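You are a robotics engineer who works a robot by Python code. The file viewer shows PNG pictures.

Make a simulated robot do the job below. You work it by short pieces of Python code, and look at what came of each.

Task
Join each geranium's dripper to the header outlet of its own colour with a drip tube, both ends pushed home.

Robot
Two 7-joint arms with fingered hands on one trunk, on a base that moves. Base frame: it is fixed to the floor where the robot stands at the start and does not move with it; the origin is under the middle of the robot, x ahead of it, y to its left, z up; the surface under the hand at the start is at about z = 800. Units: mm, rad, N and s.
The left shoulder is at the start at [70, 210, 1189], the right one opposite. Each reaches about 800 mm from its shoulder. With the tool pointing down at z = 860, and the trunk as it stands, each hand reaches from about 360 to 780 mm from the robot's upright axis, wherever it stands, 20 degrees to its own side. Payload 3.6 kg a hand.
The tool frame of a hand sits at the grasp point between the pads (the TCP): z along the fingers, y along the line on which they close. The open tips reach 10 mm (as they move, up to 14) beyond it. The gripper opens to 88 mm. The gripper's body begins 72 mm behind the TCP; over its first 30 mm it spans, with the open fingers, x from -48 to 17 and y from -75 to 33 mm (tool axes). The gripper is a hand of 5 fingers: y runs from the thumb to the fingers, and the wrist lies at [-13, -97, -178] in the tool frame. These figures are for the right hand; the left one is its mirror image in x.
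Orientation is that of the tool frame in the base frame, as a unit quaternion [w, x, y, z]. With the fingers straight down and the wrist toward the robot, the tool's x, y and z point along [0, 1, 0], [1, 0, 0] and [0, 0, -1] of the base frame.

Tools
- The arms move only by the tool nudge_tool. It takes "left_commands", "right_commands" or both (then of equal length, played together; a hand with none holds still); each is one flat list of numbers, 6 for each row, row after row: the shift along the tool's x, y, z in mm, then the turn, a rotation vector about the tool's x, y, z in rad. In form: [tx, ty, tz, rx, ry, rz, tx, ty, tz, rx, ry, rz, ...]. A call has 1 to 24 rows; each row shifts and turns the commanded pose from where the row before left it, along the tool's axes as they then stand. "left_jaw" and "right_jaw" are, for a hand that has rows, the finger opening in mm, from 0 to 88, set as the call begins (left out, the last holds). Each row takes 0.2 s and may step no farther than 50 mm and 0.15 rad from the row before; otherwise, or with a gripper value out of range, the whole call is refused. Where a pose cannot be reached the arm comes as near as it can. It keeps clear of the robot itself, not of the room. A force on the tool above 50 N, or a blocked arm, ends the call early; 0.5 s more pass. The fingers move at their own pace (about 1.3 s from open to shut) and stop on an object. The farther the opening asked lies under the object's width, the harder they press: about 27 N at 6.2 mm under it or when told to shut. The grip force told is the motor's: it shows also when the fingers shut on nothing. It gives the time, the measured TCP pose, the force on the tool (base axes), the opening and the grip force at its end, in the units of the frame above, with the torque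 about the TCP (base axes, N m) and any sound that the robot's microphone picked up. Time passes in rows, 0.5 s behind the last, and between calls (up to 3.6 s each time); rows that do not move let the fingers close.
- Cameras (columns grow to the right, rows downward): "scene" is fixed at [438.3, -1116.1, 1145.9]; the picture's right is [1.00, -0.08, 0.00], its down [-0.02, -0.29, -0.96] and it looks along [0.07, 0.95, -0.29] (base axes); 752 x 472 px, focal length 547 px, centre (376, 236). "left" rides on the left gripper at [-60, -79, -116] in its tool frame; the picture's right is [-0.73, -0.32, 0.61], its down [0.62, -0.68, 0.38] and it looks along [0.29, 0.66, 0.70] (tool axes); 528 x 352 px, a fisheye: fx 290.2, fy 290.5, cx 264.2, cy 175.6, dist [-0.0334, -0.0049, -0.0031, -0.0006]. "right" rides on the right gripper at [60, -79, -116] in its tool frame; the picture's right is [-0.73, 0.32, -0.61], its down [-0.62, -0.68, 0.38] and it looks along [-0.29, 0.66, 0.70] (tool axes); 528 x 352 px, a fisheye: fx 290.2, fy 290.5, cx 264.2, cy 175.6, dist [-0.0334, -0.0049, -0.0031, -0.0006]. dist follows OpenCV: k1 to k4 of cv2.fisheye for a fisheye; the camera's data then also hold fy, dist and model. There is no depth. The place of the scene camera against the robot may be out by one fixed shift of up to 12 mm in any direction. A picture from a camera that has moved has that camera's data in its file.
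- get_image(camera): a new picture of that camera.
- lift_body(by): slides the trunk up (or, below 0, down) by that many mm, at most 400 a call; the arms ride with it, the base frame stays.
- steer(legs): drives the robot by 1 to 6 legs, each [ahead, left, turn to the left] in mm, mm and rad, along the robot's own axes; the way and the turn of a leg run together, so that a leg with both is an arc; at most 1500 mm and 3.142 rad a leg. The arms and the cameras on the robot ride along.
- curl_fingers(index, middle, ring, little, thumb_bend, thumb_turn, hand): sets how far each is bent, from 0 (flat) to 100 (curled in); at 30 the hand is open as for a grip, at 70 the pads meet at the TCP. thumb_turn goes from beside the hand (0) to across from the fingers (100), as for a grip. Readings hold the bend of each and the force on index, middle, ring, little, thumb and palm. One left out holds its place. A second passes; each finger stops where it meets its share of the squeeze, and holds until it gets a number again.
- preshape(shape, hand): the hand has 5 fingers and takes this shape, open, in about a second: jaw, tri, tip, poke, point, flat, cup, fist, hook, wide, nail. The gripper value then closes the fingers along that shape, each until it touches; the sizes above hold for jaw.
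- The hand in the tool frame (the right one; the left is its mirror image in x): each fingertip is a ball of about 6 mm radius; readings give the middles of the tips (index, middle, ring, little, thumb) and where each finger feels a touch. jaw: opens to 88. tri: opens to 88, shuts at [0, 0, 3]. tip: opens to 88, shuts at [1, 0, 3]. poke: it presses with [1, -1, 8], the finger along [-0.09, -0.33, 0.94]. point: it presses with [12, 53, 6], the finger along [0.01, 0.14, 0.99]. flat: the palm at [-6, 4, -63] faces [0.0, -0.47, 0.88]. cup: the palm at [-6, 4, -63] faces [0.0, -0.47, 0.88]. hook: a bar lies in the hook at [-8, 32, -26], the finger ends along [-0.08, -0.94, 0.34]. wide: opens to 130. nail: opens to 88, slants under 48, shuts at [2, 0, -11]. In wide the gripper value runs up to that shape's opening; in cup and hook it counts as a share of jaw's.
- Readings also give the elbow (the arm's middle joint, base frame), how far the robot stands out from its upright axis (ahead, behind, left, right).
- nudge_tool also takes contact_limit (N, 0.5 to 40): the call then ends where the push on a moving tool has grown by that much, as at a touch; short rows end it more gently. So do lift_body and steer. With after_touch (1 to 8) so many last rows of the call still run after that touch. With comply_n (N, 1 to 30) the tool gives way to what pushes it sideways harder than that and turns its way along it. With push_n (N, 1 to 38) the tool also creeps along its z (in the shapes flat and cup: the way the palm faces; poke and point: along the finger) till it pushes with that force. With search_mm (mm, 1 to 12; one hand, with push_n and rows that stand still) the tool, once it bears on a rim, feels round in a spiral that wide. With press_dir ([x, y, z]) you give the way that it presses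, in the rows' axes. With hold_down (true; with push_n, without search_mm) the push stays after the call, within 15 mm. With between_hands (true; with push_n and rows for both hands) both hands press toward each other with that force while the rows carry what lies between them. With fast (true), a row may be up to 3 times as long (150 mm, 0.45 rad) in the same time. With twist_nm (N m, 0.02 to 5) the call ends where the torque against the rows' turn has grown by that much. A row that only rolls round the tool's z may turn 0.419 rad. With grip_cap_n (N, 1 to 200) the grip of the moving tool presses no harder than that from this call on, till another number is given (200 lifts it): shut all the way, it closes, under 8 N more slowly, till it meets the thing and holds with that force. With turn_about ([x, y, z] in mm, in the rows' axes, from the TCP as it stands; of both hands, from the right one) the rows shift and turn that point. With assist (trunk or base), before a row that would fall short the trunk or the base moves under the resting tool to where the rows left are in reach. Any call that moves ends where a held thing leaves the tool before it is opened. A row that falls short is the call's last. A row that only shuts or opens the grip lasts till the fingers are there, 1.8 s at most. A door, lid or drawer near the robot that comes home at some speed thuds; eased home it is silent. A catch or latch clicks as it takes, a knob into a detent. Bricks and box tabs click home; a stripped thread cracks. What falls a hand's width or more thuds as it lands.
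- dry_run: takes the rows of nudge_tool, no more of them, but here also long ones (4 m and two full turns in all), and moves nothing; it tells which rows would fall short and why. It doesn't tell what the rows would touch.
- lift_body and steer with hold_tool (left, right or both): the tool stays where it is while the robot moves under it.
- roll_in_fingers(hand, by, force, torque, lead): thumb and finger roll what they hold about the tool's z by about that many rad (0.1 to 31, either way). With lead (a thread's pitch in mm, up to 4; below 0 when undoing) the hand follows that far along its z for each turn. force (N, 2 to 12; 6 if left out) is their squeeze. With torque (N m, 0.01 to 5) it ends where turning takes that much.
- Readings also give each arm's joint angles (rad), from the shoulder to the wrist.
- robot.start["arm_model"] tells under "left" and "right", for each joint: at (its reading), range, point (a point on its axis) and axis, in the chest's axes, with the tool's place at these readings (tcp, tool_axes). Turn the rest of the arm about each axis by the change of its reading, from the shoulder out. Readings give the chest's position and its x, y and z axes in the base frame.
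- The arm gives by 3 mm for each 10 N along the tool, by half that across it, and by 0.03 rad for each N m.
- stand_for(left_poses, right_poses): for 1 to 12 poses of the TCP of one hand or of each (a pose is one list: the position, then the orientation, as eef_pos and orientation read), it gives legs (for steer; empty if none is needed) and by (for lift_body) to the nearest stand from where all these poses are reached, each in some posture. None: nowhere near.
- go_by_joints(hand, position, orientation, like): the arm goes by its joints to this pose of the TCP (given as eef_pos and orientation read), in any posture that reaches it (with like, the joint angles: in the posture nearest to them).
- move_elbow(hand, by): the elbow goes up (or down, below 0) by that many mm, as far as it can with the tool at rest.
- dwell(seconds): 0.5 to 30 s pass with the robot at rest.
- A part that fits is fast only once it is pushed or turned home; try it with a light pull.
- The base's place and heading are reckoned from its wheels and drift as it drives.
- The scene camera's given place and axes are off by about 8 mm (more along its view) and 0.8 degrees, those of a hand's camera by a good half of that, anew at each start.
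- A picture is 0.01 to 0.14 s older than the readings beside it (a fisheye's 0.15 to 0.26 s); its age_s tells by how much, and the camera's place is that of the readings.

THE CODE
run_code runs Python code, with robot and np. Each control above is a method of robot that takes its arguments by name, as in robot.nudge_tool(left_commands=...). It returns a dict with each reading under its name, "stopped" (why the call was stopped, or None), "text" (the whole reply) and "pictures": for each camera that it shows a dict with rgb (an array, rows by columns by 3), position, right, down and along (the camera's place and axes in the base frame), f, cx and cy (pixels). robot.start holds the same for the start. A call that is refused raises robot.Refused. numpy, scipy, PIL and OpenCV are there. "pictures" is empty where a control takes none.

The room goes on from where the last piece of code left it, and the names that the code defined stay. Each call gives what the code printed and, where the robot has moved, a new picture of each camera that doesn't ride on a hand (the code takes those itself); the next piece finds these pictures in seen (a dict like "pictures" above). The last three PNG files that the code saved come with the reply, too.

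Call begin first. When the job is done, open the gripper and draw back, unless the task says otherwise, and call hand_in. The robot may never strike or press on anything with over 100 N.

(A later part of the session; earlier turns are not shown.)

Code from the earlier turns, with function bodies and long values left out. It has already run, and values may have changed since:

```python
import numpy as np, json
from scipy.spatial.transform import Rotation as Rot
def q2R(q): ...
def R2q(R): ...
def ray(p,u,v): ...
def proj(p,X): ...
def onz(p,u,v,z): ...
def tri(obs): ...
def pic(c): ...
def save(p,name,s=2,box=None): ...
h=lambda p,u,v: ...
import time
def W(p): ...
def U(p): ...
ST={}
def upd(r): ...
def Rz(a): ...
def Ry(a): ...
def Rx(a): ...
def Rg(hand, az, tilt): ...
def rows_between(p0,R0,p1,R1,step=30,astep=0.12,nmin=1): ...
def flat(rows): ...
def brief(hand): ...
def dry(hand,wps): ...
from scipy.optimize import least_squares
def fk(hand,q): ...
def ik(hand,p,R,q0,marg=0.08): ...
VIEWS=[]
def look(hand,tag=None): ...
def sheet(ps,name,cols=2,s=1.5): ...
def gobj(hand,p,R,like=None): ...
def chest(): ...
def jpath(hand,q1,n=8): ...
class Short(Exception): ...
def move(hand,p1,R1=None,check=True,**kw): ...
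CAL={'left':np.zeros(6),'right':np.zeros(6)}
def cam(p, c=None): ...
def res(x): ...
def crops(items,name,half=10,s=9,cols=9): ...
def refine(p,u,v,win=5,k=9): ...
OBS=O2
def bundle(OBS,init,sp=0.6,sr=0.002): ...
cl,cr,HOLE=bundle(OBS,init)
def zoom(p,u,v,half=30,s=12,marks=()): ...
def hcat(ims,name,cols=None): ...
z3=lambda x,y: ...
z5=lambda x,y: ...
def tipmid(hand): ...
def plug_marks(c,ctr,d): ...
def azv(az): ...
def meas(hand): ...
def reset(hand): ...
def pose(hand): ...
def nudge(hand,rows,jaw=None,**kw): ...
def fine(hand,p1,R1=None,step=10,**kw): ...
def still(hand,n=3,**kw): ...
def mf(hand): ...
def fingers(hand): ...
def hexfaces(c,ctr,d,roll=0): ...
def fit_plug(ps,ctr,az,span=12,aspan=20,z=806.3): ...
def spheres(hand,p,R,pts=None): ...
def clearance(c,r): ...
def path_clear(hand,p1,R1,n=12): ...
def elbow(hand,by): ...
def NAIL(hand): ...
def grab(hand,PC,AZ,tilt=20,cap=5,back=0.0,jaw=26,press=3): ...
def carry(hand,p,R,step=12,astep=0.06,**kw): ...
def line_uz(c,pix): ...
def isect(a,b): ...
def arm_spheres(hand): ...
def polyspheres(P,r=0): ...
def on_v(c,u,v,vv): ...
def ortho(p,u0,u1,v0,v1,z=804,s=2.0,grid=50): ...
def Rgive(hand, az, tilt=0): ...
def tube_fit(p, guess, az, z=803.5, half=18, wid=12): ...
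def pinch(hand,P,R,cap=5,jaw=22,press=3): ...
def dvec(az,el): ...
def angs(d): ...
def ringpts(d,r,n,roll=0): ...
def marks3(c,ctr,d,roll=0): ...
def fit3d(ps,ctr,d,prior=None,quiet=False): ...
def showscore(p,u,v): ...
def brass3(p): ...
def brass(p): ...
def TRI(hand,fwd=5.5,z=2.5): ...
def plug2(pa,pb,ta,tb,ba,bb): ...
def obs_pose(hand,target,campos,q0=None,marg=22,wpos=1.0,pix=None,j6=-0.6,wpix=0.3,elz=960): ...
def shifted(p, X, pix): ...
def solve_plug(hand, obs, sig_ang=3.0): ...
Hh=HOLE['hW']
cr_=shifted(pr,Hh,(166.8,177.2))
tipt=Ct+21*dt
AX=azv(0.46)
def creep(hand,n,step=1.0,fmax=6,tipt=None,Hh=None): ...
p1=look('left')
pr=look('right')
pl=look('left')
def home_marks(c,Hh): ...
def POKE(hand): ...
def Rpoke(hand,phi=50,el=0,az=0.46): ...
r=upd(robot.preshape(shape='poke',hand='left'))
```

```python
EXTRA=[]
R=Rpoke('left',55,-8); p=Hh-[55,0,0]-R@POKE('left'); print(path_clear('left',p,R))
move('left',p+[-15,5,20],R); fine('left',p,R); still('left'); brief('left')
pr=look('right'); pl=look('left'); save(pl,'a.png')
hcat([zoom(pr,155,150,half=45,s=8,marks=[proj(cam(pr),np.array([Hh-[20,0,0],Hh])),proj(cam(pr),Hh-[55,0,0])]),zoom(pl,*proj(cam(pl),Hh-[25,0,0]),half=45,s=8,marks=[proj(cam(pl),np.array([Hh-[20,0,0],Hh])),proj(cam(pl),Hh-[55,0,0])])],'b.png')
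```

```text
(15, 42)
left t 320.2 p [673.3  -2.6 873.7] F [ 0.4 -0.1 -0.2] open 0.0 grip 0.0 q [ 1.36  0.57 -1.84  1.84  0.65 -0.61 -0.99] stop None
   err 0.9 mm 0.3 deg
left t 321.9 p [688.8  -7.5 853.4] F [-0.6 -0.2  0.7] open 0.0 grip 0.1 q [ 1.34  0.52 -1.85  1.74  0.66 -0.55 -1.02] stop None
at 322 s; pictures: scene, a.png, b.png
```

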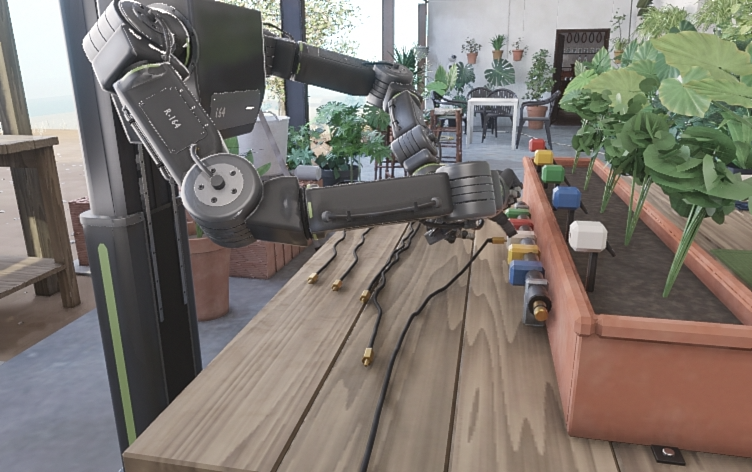

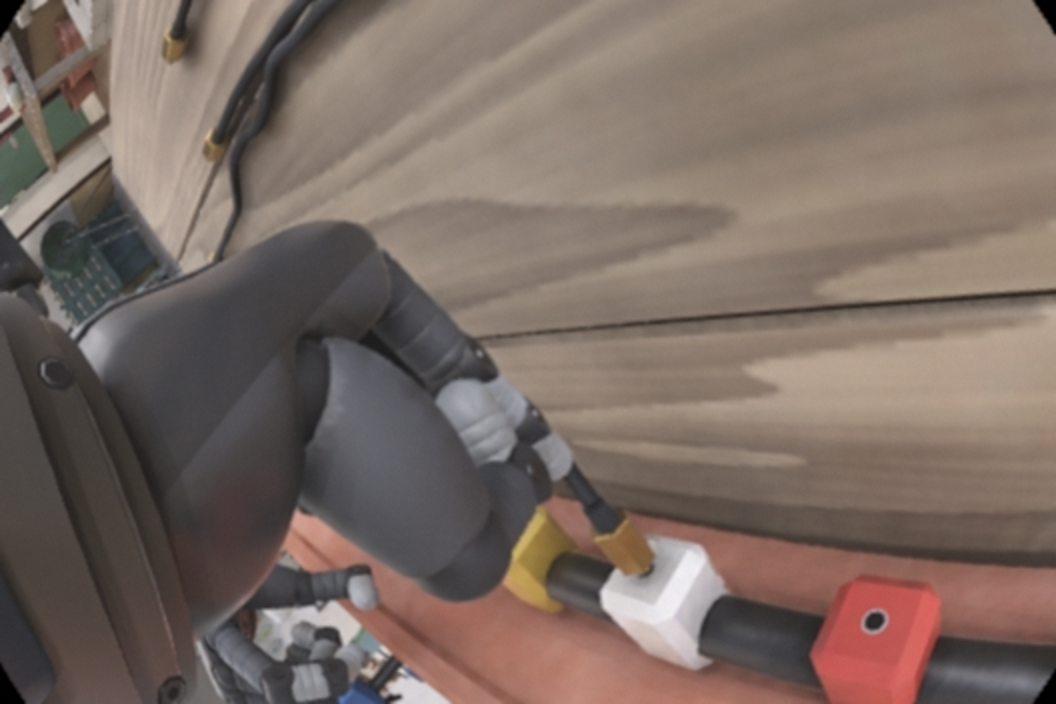

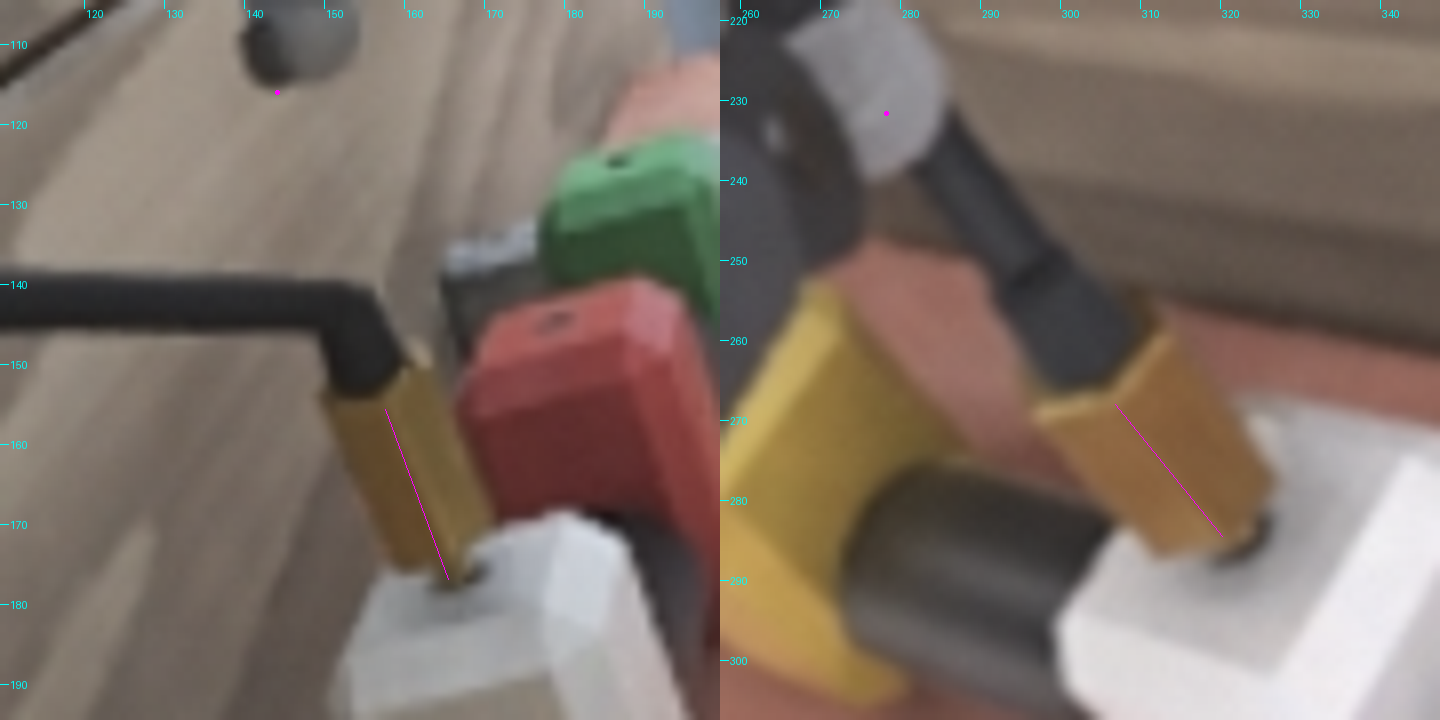

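```python
Bt,e=tri([(cam(pr),152.5,143),(cam(pl),297,253)]); print(Bt-Hh,e, tri([(cam(pr),156,151),(cam(pl),304.5,262.5)])[0]-Hh)
R=pose('left')[1]
fine('left',Hh+[-44,0,-1.0]-R@POKE('left'),R,step=3)
r=creep('left',16,1.2,24,POKE('left'),Hh); print(r['left_fingertips'][0],r.get('left_touch'))
pr=look('right'); pl=look('left')
hcat([zoom(pr,160,160,half=35,s=10,marks=[proj(cam(pr),np.array([Hh-[20,0,0],Hh]))]),zoom(pl,*proj(cam(pl),Hh-[15,0,0]),half=35,s=10,marks=[proj(cam(pl),np.array([Hh-[20,0,0],Hh]))])],'b.png')
```

```text
[-32.502  -1.273  -0.931] [0.957 0.957] [-24.47    0.214  -0.501]
tip-hole [-43.    0.4  -0.6] F [-0.31 -0.2   0.03] ff [0.1, 0.1, 0.1, 0.0, 0.0, 0.0] op 0.0 
tip-hole [-41.6   0.5  -0.5] F [-0.44 -0.31 -0.05] ff [0.0, 0.1, 0.0, 0.1, 0.0, 0.0] op 0.0 
tip-hole [-40.3   0.5  -0.4] F [ 0.26  0.11 -0.1 ] ff [0.0, 0.0, 0.0, 0.0, 0.0, 0.0] op 0.0 
tip-hole [-39.1   0.5  -0.3] F [ 0.22  0.11 -0.1 ] ff [0.0, 0.1, 0.1, 0.0, 0.1, 0.0] op 0.0 
tip-hole [-37.9   0.3  -0.4] F [-0.33  0.2   0.17] ff [0.0, 0.1, 0.0, 0.0, 0.0, 0.2] op 0.0 
tip-hole [-36.6   0.2  -0.6] F [-0.25 -0.13  0.17] ff [0.0, 0.1, 0.0, 0.0, 0.1, 0.0] op 0.0 
tip-hole [-35.4   0.4  -0.5] F [ 0.1   0.2  -0.17] ff [0.2, 0.0, 0.0, 0.1, 0.0, 0.0] op 0.0 
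tip-hole [-34.2   0.5  -0.7] F [-0.31  0.12 -0.02] ff [0.0, 0.0, 0.0, 0.1, 0.1, 0.0] op 0.0 
tip-hole [-33.2   0.7  -0.9] F [-1.02  0.76  0.59] ff [1.1, 0.1, 0.0, 0.0, 0.0, 0.0] op 0.0 
tip-hole [-32.4   0.8  -0.9] F [-4.78  2.46  0.54] ff [2.9, 0.1, 0.0, 0.1, 0.0, 0.0] op 0.0 
tip-hole [-31.8   1.1  -0.9] F [-6.38  1.86  0.4 ] ff [4.1, 0.0, 0.0, 0.1, 0.2, 0.0] op 0.0 
tip-hole [-31.3   1.3  -0.9] F [-9.88  2.02  0.27] ff [7.6, 0.0, 0.0, 0.1, 0.0, 0.1] op 0.0 
tip-hole [-30.5   1.3  -1.1] F [-11.34   1.5    1.1 ] ff [9.3, 0.0, 0.1, 0.0, 0.1, 0.1] op 0.0 
tip-hole [-29.9   1.3  -1.3] F [-13.36   1.51   1.1 ] ff [11.0, 0.1, 0.0, 0.0, 0.0, 0.0] op 0.0 
tip-hole [-33.6   0.3  -1.9] F [-16.36   1.07   0.51] ff [13.9, 0.0, 0.1, 0.0, 0.0, 0.0] op 0.0 
tip-hole [-33.2  -0.5  -2.4] F [-18.14  -0.23  -0.04] ff [13.6, 0.0, 0.1, 0.0, 0.0, 0.0] op 0.0 
[-3.0, -2.1, 1.2] [[0.7, -1.1, 7.3], None, None, None, None]
at 341 s; pictures: scene, b.png
```

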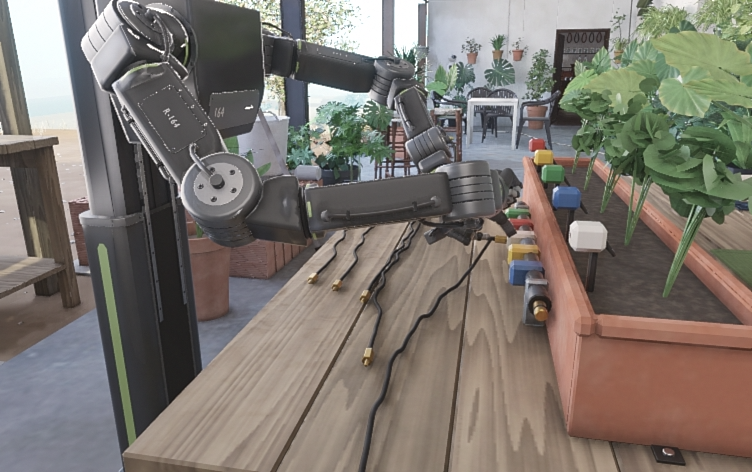

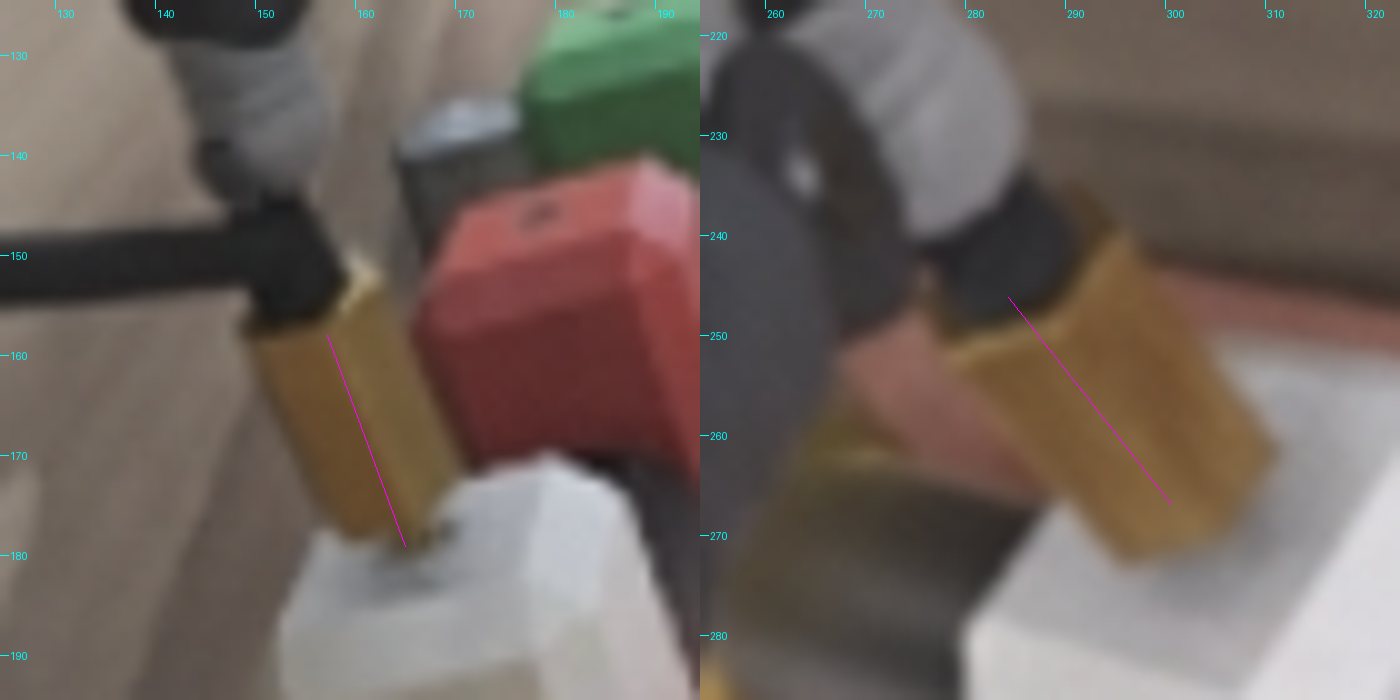

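```python
def creep(hand,n,step=1.0,fmax=6,tipt=None,Hh=None,show=None):
    for i in range(n):
        P,R=pose(hand)
        r=nudge(hand,[list(R.T@(AX*step))+[0,0,0]]+[[0]*6]*3)
        F=mf(hand); P,R=meas(hand); snd=[l for l in r['text'].split('\n') if any(w in l for w in ('sound','click','heard','micro','thud','snap'))]
        print('meas',(P+R@tipt-Hh).round(1),'F',F.round(1),'ff',np.array(ST[hand+'_finger forces'])[[0,1,4]],'tips',*[ST[hand+'_fingertips'][k] for k in (show or [0])],r['stopped'] or '',*snd)
        if r['stopped'] or np.linalg.norm(F)>fmax or snd: break
    return r
r=creep('left',10,1.2,28,POKE('left'),Hh); print(r['left_fingertips'][0],r.get('left_touch'))
pr=look('right'); pl=look('left')
hcat([zoom(pr,160,160,half=35,s=10,marks=[proj(cam(pr),np.array([Hh-[20,0,0],Hh]))]),zoom(pl,*proj(cam(pl),Hh-[15,0,0]),half=35,s=10,marks=[proj(cam(pl),np.array([Hh-[20,0,0],Hh]))])],'b.png')
```

```text
meas [-28.3   0.3  -1.2] F [-13.6  -0.4   0.3] ff [11.   0.1  0.1] tips [-2.3, -5.2, 0.4] 
meas [-28.2  -0.6  -2.4] F [-16.   -0.2  -1.4] ff [15.7  0.1  0. ] tips [-3.4, -6.1, 0.0] 
meas [-28.2  -0.6  -2.4] F [-16.6   0.3  -1.6] ff [15.6  0.   0.1] tips [-3.4, -6.1, 0.0] 
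meas [-28.2  -0.9  -2.6] F [-20.4  -0.4  -2.2] ff [19.5  0.   0. ] tips [-2.8, -5.6, -1.0] 
meas [-28.2  -0.7  -2.4] F [-24.4  -0.4  -1. ] ff [24.4  0.   0. ] tips [-3.4, -5.9, 0.7] 
meas [-28.   -0.8  -2.2] F [-25.9  -0.7  -1.7] ff [26.3  0.1  0.1] tips [-3.5, -6.1, -1.3] 
meas [-28.1  -0.8  -2.2] F [-30.1   0.3  -2.4] ff [29.4  0.   0. ] tips [-3.5, -6.1, -1.3] 
[-3.5, -6.1, -1.3] [[0.5, -6.1, 4.8], None, None, None, None]
at 350 s; pictures: scene, b.png
```

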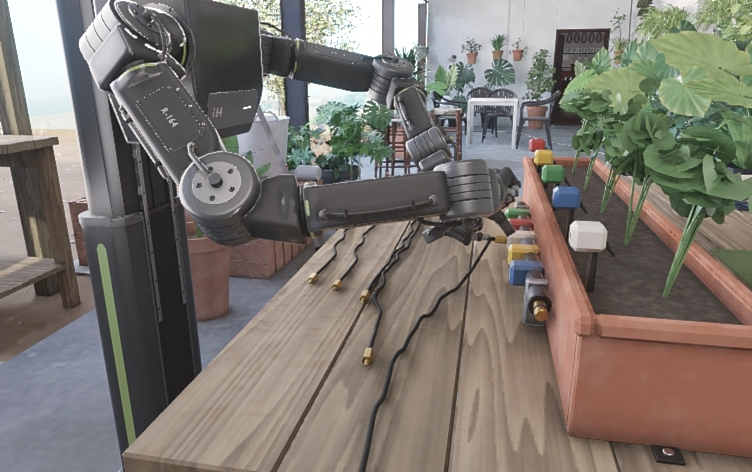

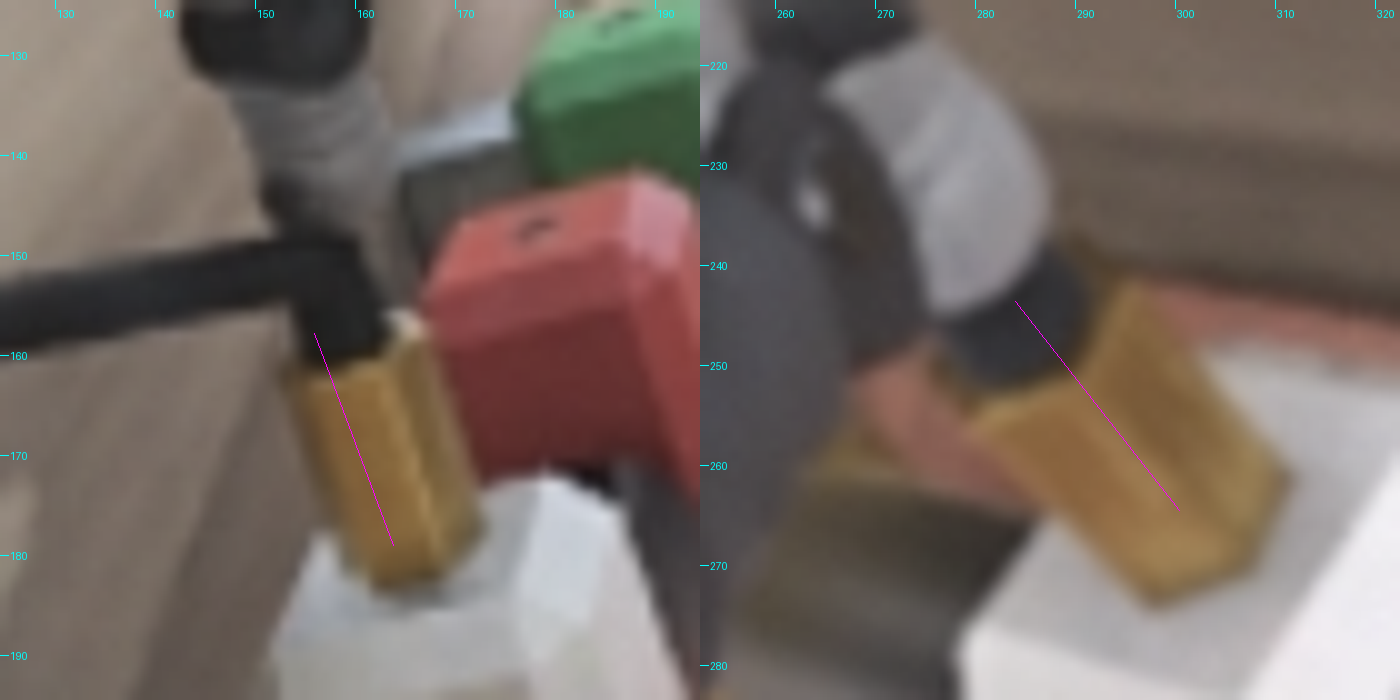

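```python
print([k for k in ST.keys()])
P,R=pose('left'); r=nudge('left',[list(R.T@(-AX*6))+[0,0,0]]*6); reset('left'); still('left'); brief('left')
pr=look('right'); pl=look('left')
def hm(p,Hh):
    c=cam(p); return [proj(c,np.array([Hh-20*AX,Hh]))]+[proj(c,Hh-20*AX+np.vstack([ringpts(AX,6.93,12)]*2)[:13])]
hcat([zoom(pr,160,165,half=30,s=12,marks=[proj(cr_,np.array([Hh-[20,0,0],Hh]))]),zoom(pl,*proj(cam(pl),Hh-[10,0,0]),half=30,s=12,marks=hm(pl,Hh))],'b.png')
print(tri([(cam(pr),*refine(pr,147,234)),(cam(pl),*proj(cam(pl),HOLE['hY']))])[0], refine(pl,*proj(cam(pl),HOLE['hR']),k=13)-proj(cam(pl),HOLE['hR']))
```

```text
['stopped', 'text', 'time', 'left_eef_pos', 'left_orientation', 'left_contact_force', 'left_mean force', 'left_moment', 'left_opening', 'left_finger_force', 'left_shape', 'left_bend', 'left_finger forces', 'left_fingertips', 'left_joint angles', 'left_elbow', 'right_eef_pos', 'right_orientation', 'right_contact_force', 'right_mean force', 'right_moment', 'right_opening', 'right_finger_force', 'right_shape', 'right_bend', 'right_finger forces', 'right_fingertips', 'right_joint angles', 'right_elbow', "right joints allow a turn about the tool's z of", 'trunk travel left (down, up)', 'robot x, y, heading', 'stands out', 'chest position', 'chest axes', "left joints allow a turn about the tool's z of", 'left hand out of reach, approached as far as the arm can', 'left_touch', 'stopped in row 4 (left hand)', 'stopped in row 5 (left hand)', 'stopped in row 7 (left hand)', 'stopped in row 11 (left hand)', 'right hand out of reach, approached as far as the arm can', 'stopped in row 6 (left hand)', 'stopped in row 9 (right hand)', 'right_touch']
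left t 351.9 p [692.   -6.3 852.5] F [ 0.9 -0.2 -0.1] open 0.0 grip 0.0 q [ 1.34  0.51 -1.86  1.72  0.68 -0.54 -1.03] stop None
[752.032 -86.932 850.533] [ 3.161 -2.203]
at 352 s; pictures: scene, b.png
```

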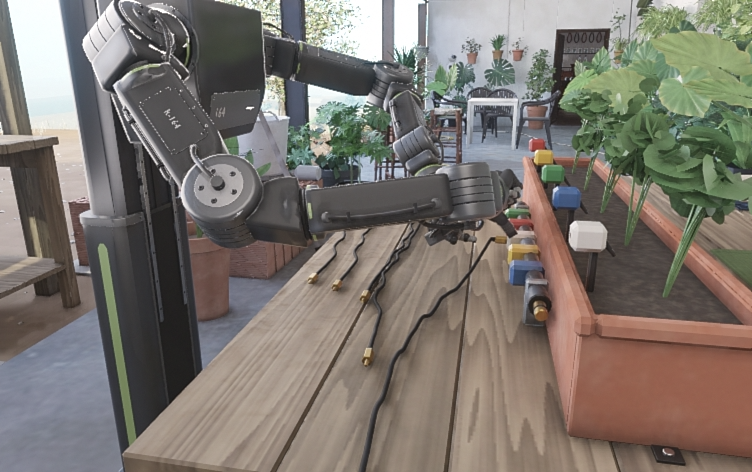

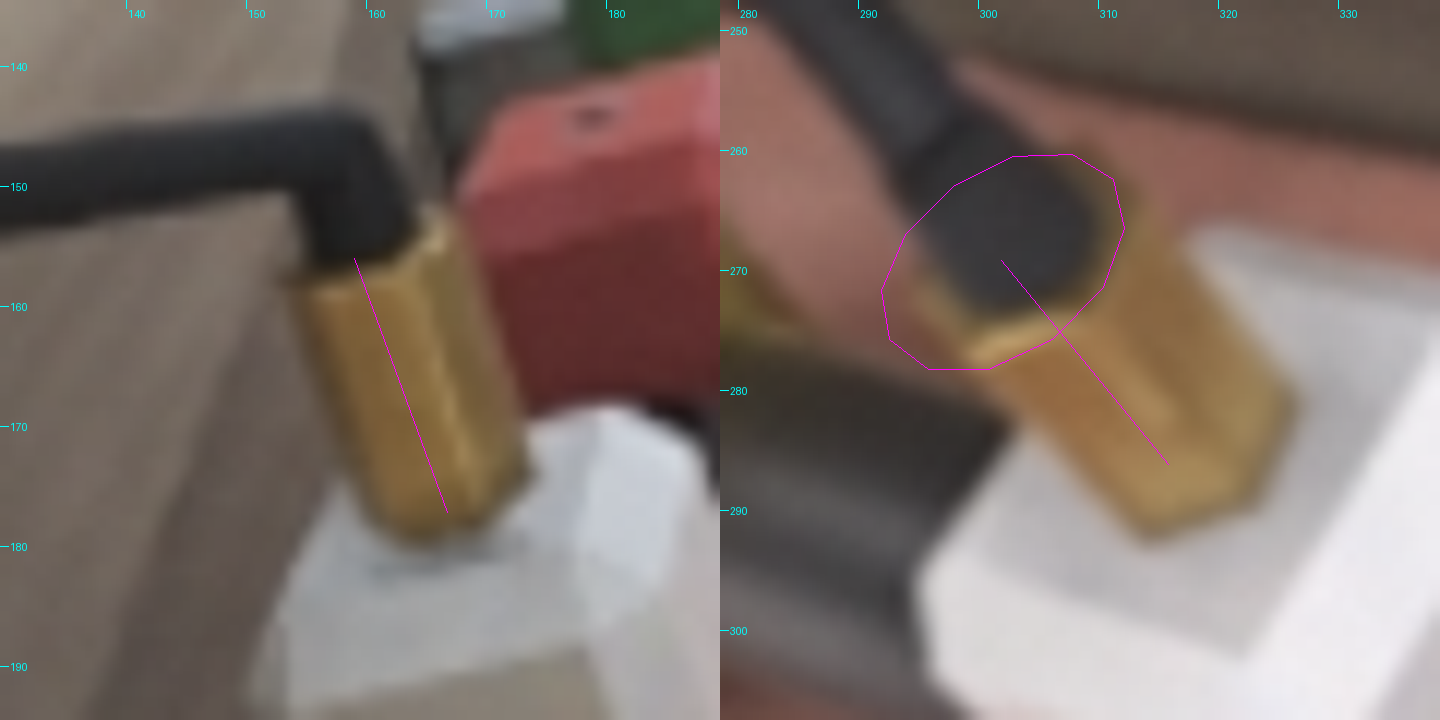

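```python
move('left',pose('left')[0]+[-30,30,70]); move('left',[620,200,960],Rg('left',70,0))
move('right',pose('right')[0]+[-70,-60,50]); move('right',[620,-350,980],Rg('right',-60,0)); move('right',[620,-620,950],Rg('right',-90,0)); still('right')
pr=look('right'); pl=look('left'); sheet([pr,pl],'a.png',1,2)
```

```text
left t 353.1 p [661.7  23.7 922. ] F [-1.   0.6  0. ] open 0.0 grip 0.0 q [ 1.49  0.68 -1.84  2.    0.78 -0.64 -1.03] stop None
   err 0.6 mm 0.1 deg
left t 357.6 p [618.5 199.  960.8] F [ 0.2 -0.6 -0.5] open 0.0 grip 0.0 q [ 1.16  1.12 -1.23  2.16  0.99 -1.14  0.74] stop None
   err 1.9 mm 0.3 deg
right t 358.9 p [ 678.4 -163.   966. ] F [1.4 0.3 0.4] open 37.4 grip 0.0 q [ 0.52  0.76 -0.43  1.61  2.03 -1.04 -1.77] stop None
   err 2.5 mm 0.3 deg
right t 361.7 p [ 620.4 -349.   980.1] F [ 0.1  0.  -0.2] open 37.4 grip 0.1 q [ 0.63  1.34 -0.56  1.89  1.48 -1.05 -0.1 ] stop None
   err 1.1 mm 0.3 deg
right t 364.5 p [ 620.4 -622.1  951.5] F [-0.2 -0.4  1. ] open 37.4 grip 0.1 q [ 0.58  1.38 -0.5   1.14  1.63 -0.98 -0.42] stop None
   err 2.6 mm 0.6 deg
at 366 s; pictures: scene, a.png
```

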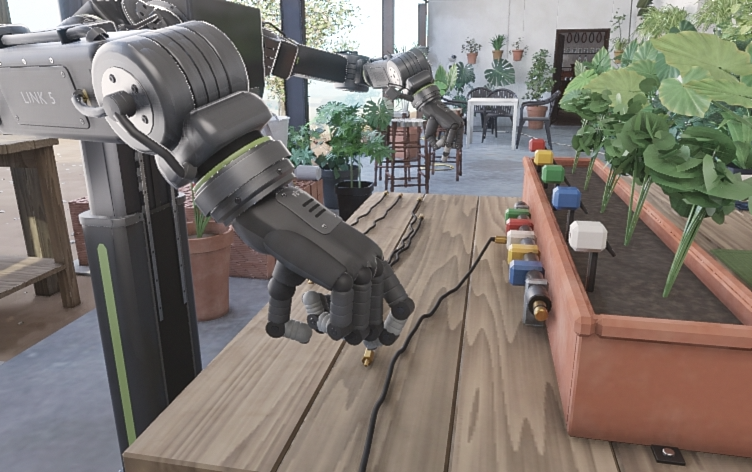

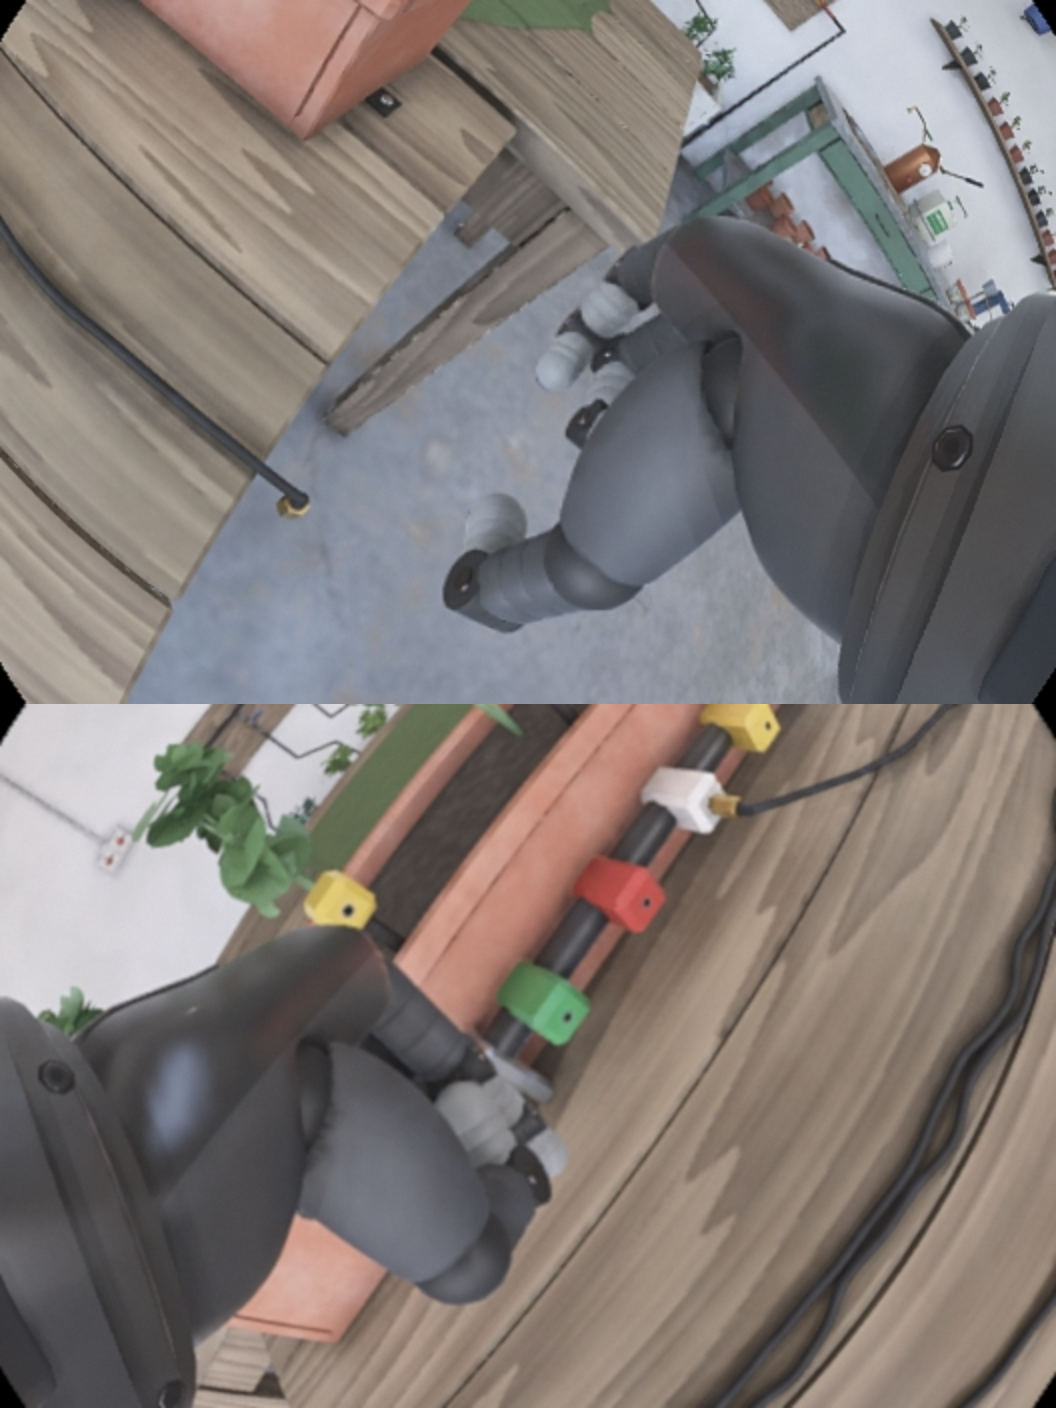

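```python
upd(robot.preshape(shape='tri',hand='left'))
move('right',[560,-330,960],Rg('right',-60,0)); move('right',[540,-250,950],Rg('right',-60,0)); still('right'); a=look('right')
move('left',[540,330,950],Rg('left',60,0)); still('left'); b=look('left')
move('left',[540,570,950],Rg('left',60,0)); still('left'); c_=look('left')
hcat([ortho(a,380,760,-330,90),ortho(b,380,760,0,420),ortho(c_,380,760,220,640)],'a.png',2)
```

```text
right t 369.7 p [ 563.2 -325.9  962.9] F [-0.2  0.6  0.1] open 37.4 grip 0.1 q [ 0.4   1.57 -0.51  2.15  1.46 -0.84  0.08] stop None
   err 6.0 mm 0.3 deg
right t 370.9 p [ 540.8 -254.1  948.7] F [ 0.3  0.2 -0.3] open 37.4 grip 0.0 q [ 0.47  1.42 -0.61  2.34  1.14 -0.96  0.4 ] stop None
   err 4.4 mm 0.2 deg
left t 373.3 p [541.1 330.1 947.3] F [0.6 0.1 0.1] open 86.9 grip 0.0 q [ 1.07  1.66 -1.28  2.21  1.44 -0.72  0.07] stop None
   err 2.9 mm 0.4 deg
left t 376.1 p [540.2 570.5 950.8] F [ 0.5  0.5 -0.4] open 86.9 grip 0.1 q [ 1.1   1.69 -1.32  1.38  2.22 -0.98 -1.05] stop None
   err 1.0 mm 0.3 deg
at 377 s; pictures: scene, a.png
```

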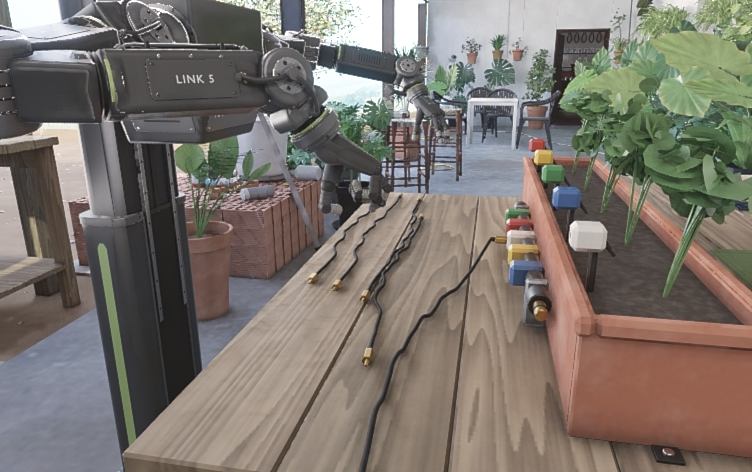

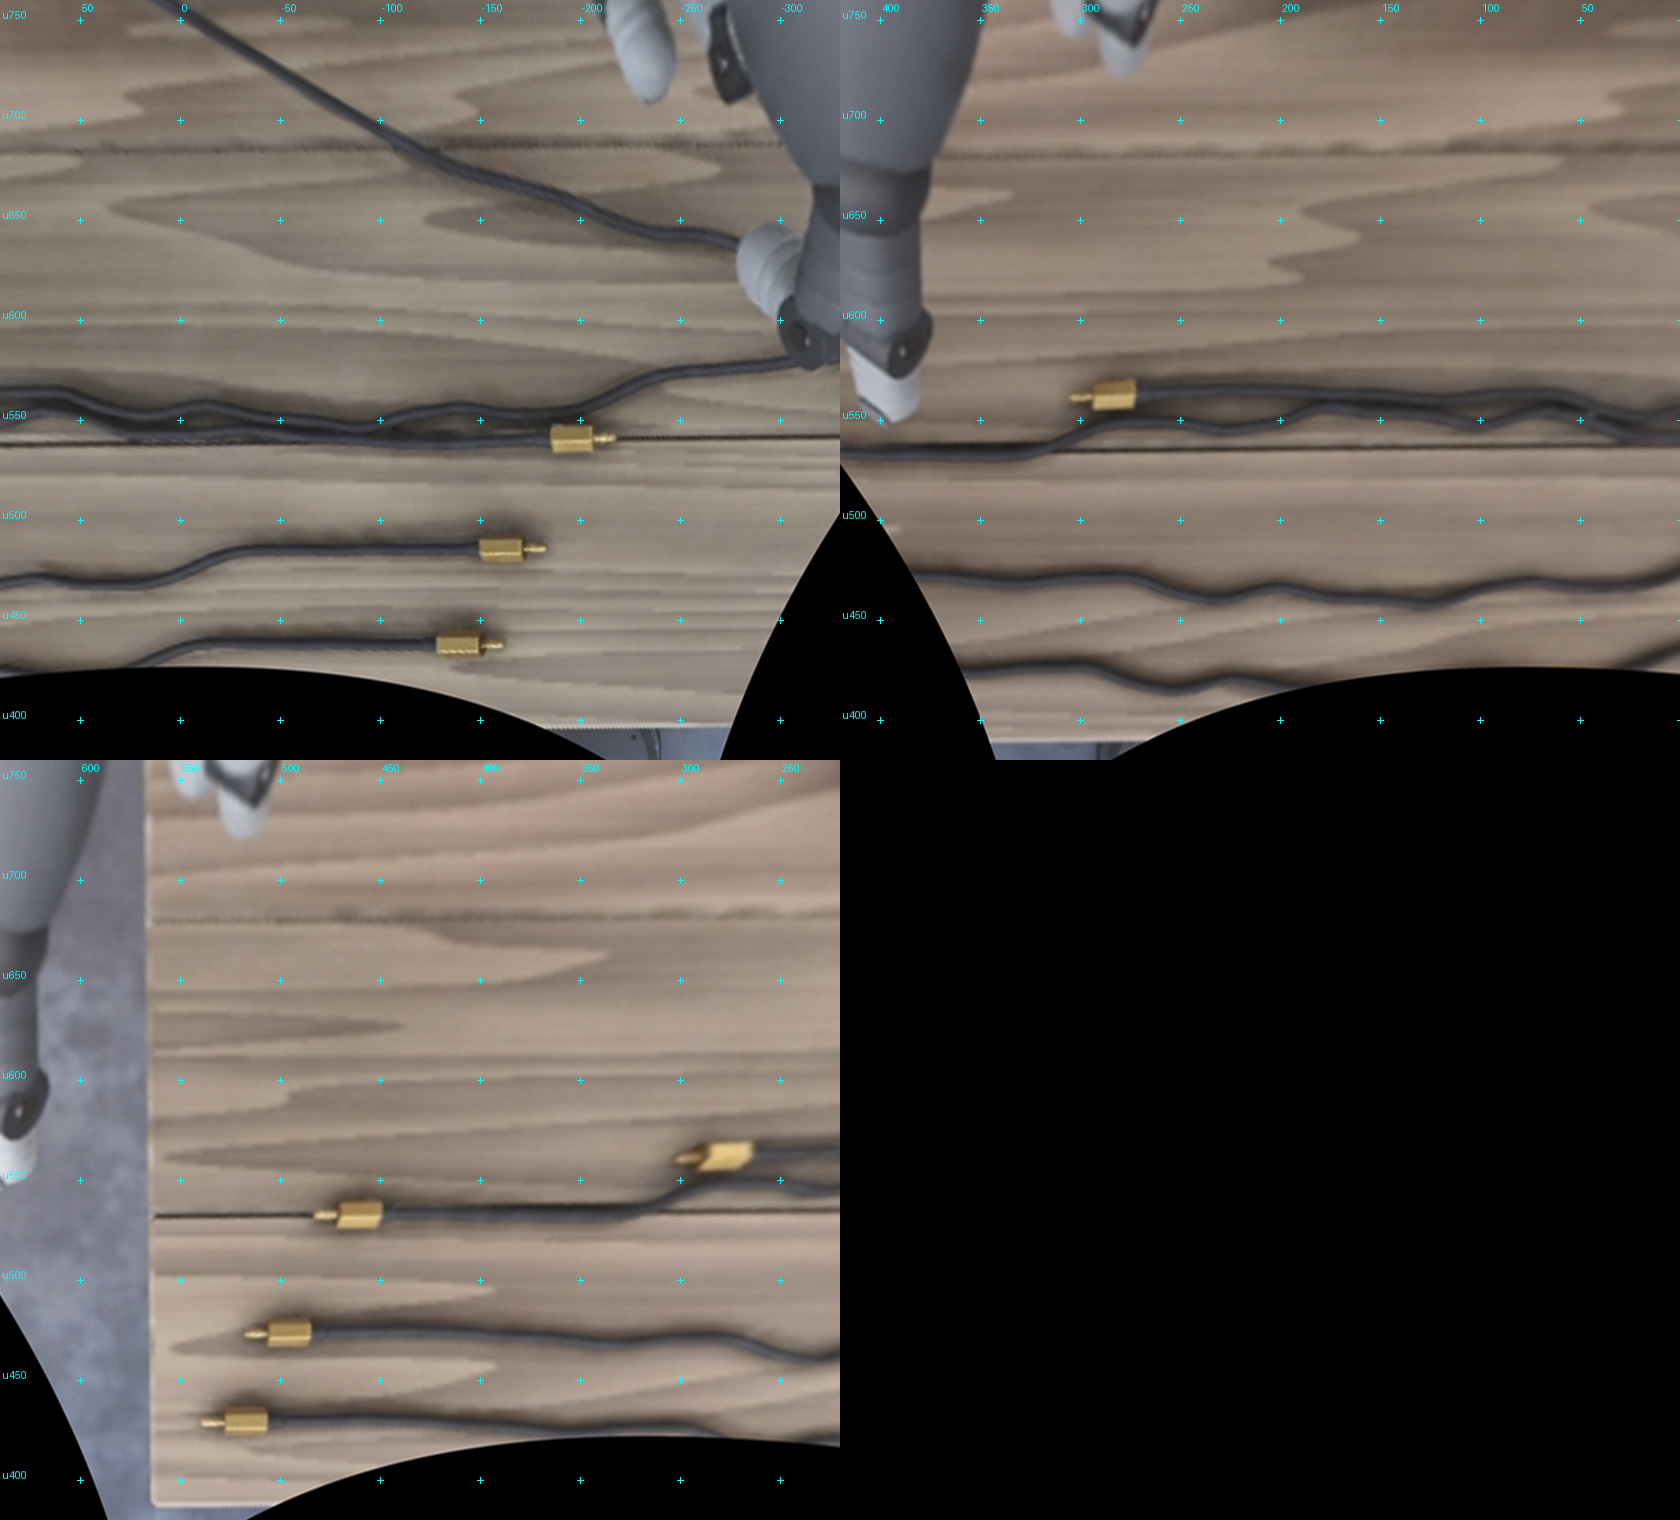

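```python
COL={'G':lambda r,g,b:(g>r*1.2)&(g>b*1.1),'R':lambda r,g,b:(r>g*1.7),'Y':lambda r,g,b:(g>b*1.45)&(g>r*0.8)&(r>g*0.95),'B':lambda r,g,b:b>r*1.4,'W':lambda r,g,b:(np.minimum(np.minimum(r,g),b)>135)&(np.abs(r-b)<30)}
def detect(p,n,X=None,win=6):
    c=cam(p); X=HOLE[n] if X is None else X; d=c['position']-X; D=np.linalg.norm(d)
    if -d[0]/D<0.3 or D>420 or (-d@c['along'])/D<0.5: return None
    u,v=proj(c,X); rp=290*3/D
    if not(8+rp<u<520-rp and 8+rp<v<344-rp): return None
    k=int(2*rp+5)|1
    try: u2,v2=refine(p,u,v,win=win,k=k)
    except Exception: return None
    if not np.isfinite(u2): return None
    o,dd=ray(c,u2,v2); Y=o+dd*(X[0]-o[0])/dd[0]
    t=np.radians(np.arange(0,360,20)); ring=proj(c,Y+7.0*np.c_[0*t,np.cos(t),np.sin(t)])
    if ring.min()<0 or ring[:,0].max()>527 or ring[:,1].max()>351: return None
    px=p['rgb'][ring[:,1].round().astype(int),ring[:,0].round().astype(int)].astype(float)
    if COL[n[1]](*px.T).mean()<0.94: return None
    if p['rgb'][int(round(v2)),int(round(u2))].max()>0.75*np.median(px.max(1)): return None
    return u2,v2
new=[]; seen_=[]
for i in range(13,len(VIEWS)):
    p=VIEWS[i]
    if any(p['hand']==q['hand'] and np.linalg.norm(p['position']-q['position'])<8 for q in seen_): continue
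    o=[(i,n)+uv for n in HOLE for uv in [detect(p,n)] if uv]
    if o: new+=o; seen_.append(p)
print(len(new),len(seen_))
crops([(VIEWS[i],u,v,'%d %s'%(i,n)) for i,n,u,v in new],'a.png',half=10,s=6,cols=13)
```

```text
79 36
at 377 s; pictures: a.png
```

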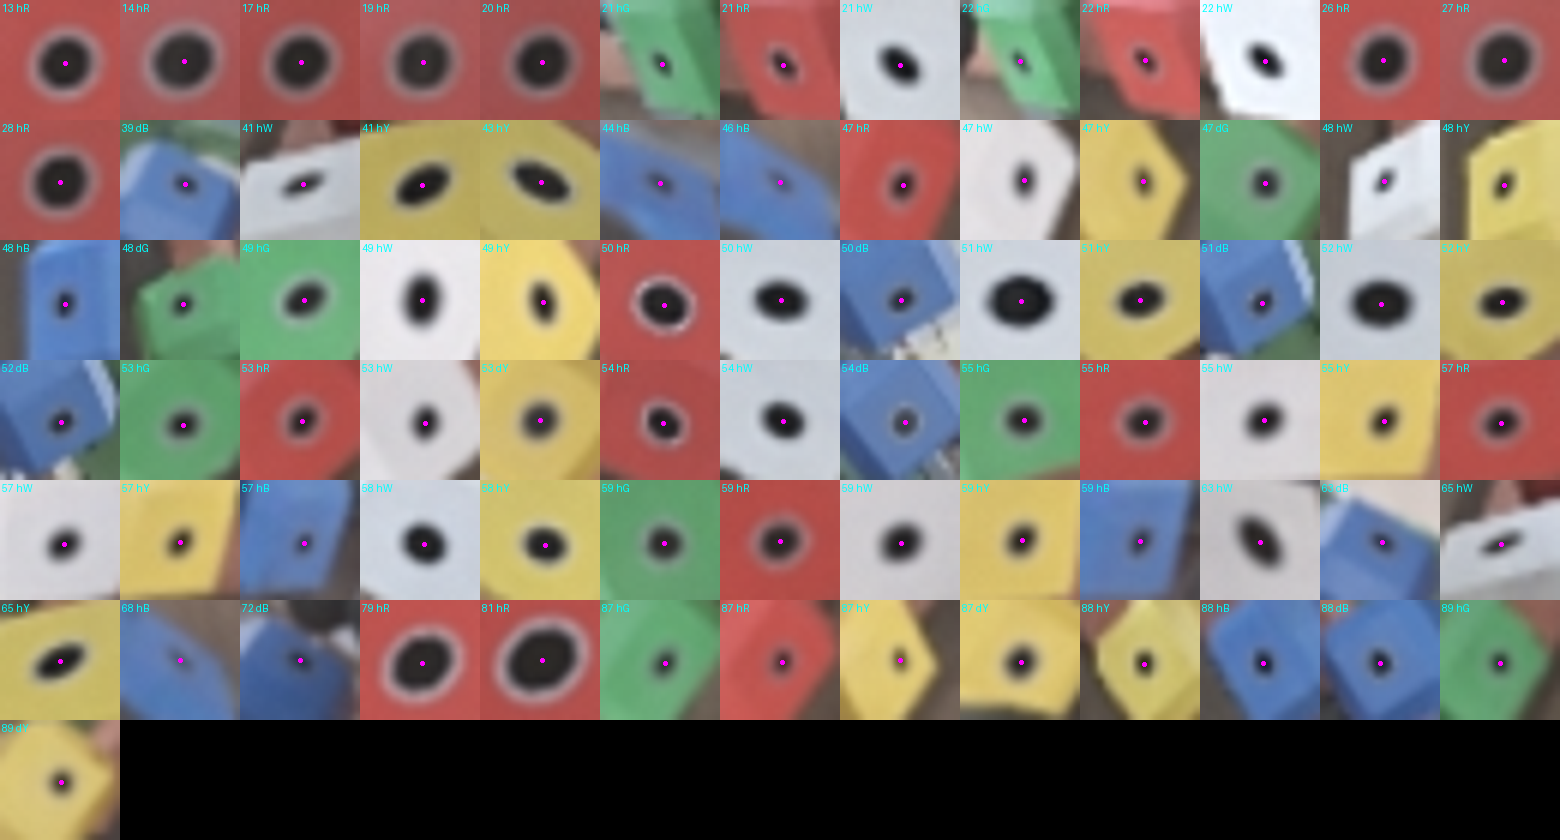

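```python
import io,contextlib
ALL=OBS+[o for o in new if o[0] not in (72,81,68,27,28,14)]
t0=time.time(); buf=io.StringIO()
def bundle2(OBS,init,sp=0.6,sr=0.002,sig=0.25):
    names=list(init); vs=sorted(set(a[0] for a in OBS)); nP=len(names)*3; P0=np.array(list(init.values()),float)
    base={i:cam(VIEWS[i],np.zeros(6)) for i in vs}; vi={i:k for k,i in enumerate(vs)}
    pos=np.array([base[o[0]]['position'] for o in OBS]); M=np.array([np.array([base[o[0]][k] for k in('right','down','along')]).T for o in OBS])
    hi=np.array([VIEWS[o[0]]['hand']=='right' for o in OBS]).astype(int); ki=np.array([vi[o[0]] for o in OBS]); ni=np.array([names.index(o[1]) for o in OBS]); uv=np.array([o[2:] for o in OBS])
    c0=dict(base[vs[0]]); c0.update(position=np.zeros(3),right=np.eye(3)[0],down=np.eye(3)[1],along=np.eye(3)[2])
    def res(x):
        c=x[:12].reshape(2,6); P=x[12:12+nP].reshape(-1,3); D=x[12+nP:].reshape(-1,6); cc=c[hi]+D[ki]
        X=np.einsum('nji,nj->ni',M,P[ni]-pos)-cc[:,:3]; X=Rot.from_rotvec(-cc[:,3:]).apply(X)
        return np.r_[((proj(c0,X)-uv)/sig).ravel(),(c/np.array([3]*3+[.006]*3)).ravel(),((P-P0)/3).ravel(),(D/np.array([sp]*3+[sr]*3)).ravel()]
    s=least_squares(res,np.r_[CAL['left'],CAL['right'],P0.ravel(),np.zeros(6*len(vs))],x_scale='jac')
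    cov=np.linalg.inv(s.jac.T@s.jac); print(s.x[:6],s.x[6:12],'\nsd',np.sqrt(np.diag(cov))[:12])
    P=dict(zip(names,s.x[12:12+nP].reshape(-1,3)))
    for n in P: print(n,P[n].round(1))
    print('rms',np.sqrt(((s.fun[:2*len(OBS)]*sig)**2).mean()),'pose rms',np.sqrt((s.x[12+nP:].reshape(-1,6)**2).mean(0)))
    return s.x[:6],s.x[6:12],P
cl2,cr2,H2=bundle2(ALL,HOLE); print(time.time()-t0)
p=VIEWS[65-1]; print(p['hand'])
for c in (cl,cl2):
    cc=cam(p,c); P,R=p['tcp']; print(proj(cc,P+R@np.array([[7.1-18.5,0,2.7],[7.1-10,0,2.7]])))
```

```text
[ 0.001  2.491 -1.447  0.007  0.    -0.006] [ 4.175  2.722 -0.972  0.002  0.003  0.003] 
sd [0.332 0.387 0.326 0.002 0.001 0.001 0.378 0.414 0.373 0.002 0.001 0.001]
hG [749.8 153.8 849.9]
hR [750.3  73.8 850. ]
hW [750.6  -6.  850.4]
hY [751.4 -85.9 850.4]
hB [ 752.1 -165.5  850.5]
dR [798.3 354.  970.6]
dY [799.7 174.4 970. ]
dG [800.9  -5.6 969.8]
dB [ 801.9 -185.1  970.3]
dW [ 803.6 -364.8  969.5]
rms 0.07969598760476762 pose rms [0.602 0.411 0.358 0.001 0.001 0.001]
0.6600453853607178
left
Traceback (most recent call last):
  File "code70", line 24, in <module>
    cc=cam(p,c); P,R=p['tcp']; print(proj(cc,P+R@np.array([[7.1-18.5,0,2.7],[7.1-10,0,2.7]])))
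                                               ~^~~~~~~~~~~~~~~~~~~~~~~~~~~~~~~~~~~~~~~~~~~~
ValueError: matmul: Input operand 1 has a mismatch in its core dimension 0, with gufunc signature (n?,k),(k,m?)->(n?,m?) (size 2 is different from 3)
at 377 s; pictures: none, as the robot has not moved
```

```python
for c in (cl,cl2):
    cc=cam(p,c); P,R=p['tcp']; print(proj(cc,P+np.array([[7.1-18.5,0,2.7],[7.1-10,0,2.7]])@R.T).ravel())
CAL['left'],CAL['right']=cl2,cr2
TAB=np.array([750.8,-5.9,0.47])   # header middle u, v and heading (deg)
OFFS=dict(hG=(0,160,850.2),hR=(0,80,850.2),hW=(0,0,850.2),hY=(0,-80,850.2),hB=(0,-160,850.2),dR=(50,360,970),dY=(50,180,970),dG=(50,0,970),dB=(50,-180,970),dW=(50,-360,970))
def holes(t): return {n:Rz(t[2])@np.array(o,float)+[t[0],t[1],0] for n,o in OFFS.items()}
HOLE=holes(TAB); FILLED={'hW'}
move('right',[560,-300,980],Rg('right',-70,0))
upd(robot.preshape(shape='poke',hand='left'))
R=Rg('left',80,0)
move('left',[555,300,920],R); move('left',np.array([554,226,850])-R@POKE('left'),R); still('left')
p=look('left'); save(p,'a.png'); ortho(p,500,640,150,340,s=4,grid=20).save('b.png')
```

```text
[286.742 219.164 274.565 228.44 ]
[288.471 217.608 276.308 226.899]
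right t 377.6 p [ 559.2 -298.2  979.2] F [ 0.9  0.2 -0.3] open 37.4 grip 0.0 q [ 0.51  1.51 -0.55  2.28  1.23 -0.98  0.47] stop None
   err 2.1 mm 0.1 deg
left t 381.8 p [553.4 298.3 919.3] F [-0.6 -0.6 -0.7] open 0.0 grip 0.1 q [ 0.96  1.52 -1.24  2.32  0.88 -0.9   0.85] stop None
   err 2.4 mm 0.3 deg
left t 383.2 p [555.  227.4 858.1] F [-0.1 -0.3  0.4] open 0.0 grip 0.0 q [ 0.94  1.26 -1.42  2.29  0.54 -1.    1.12] stop None
   err 0.6 mm 0.3 deg
at 384 s; pictures: scene, a.png, b.png
```

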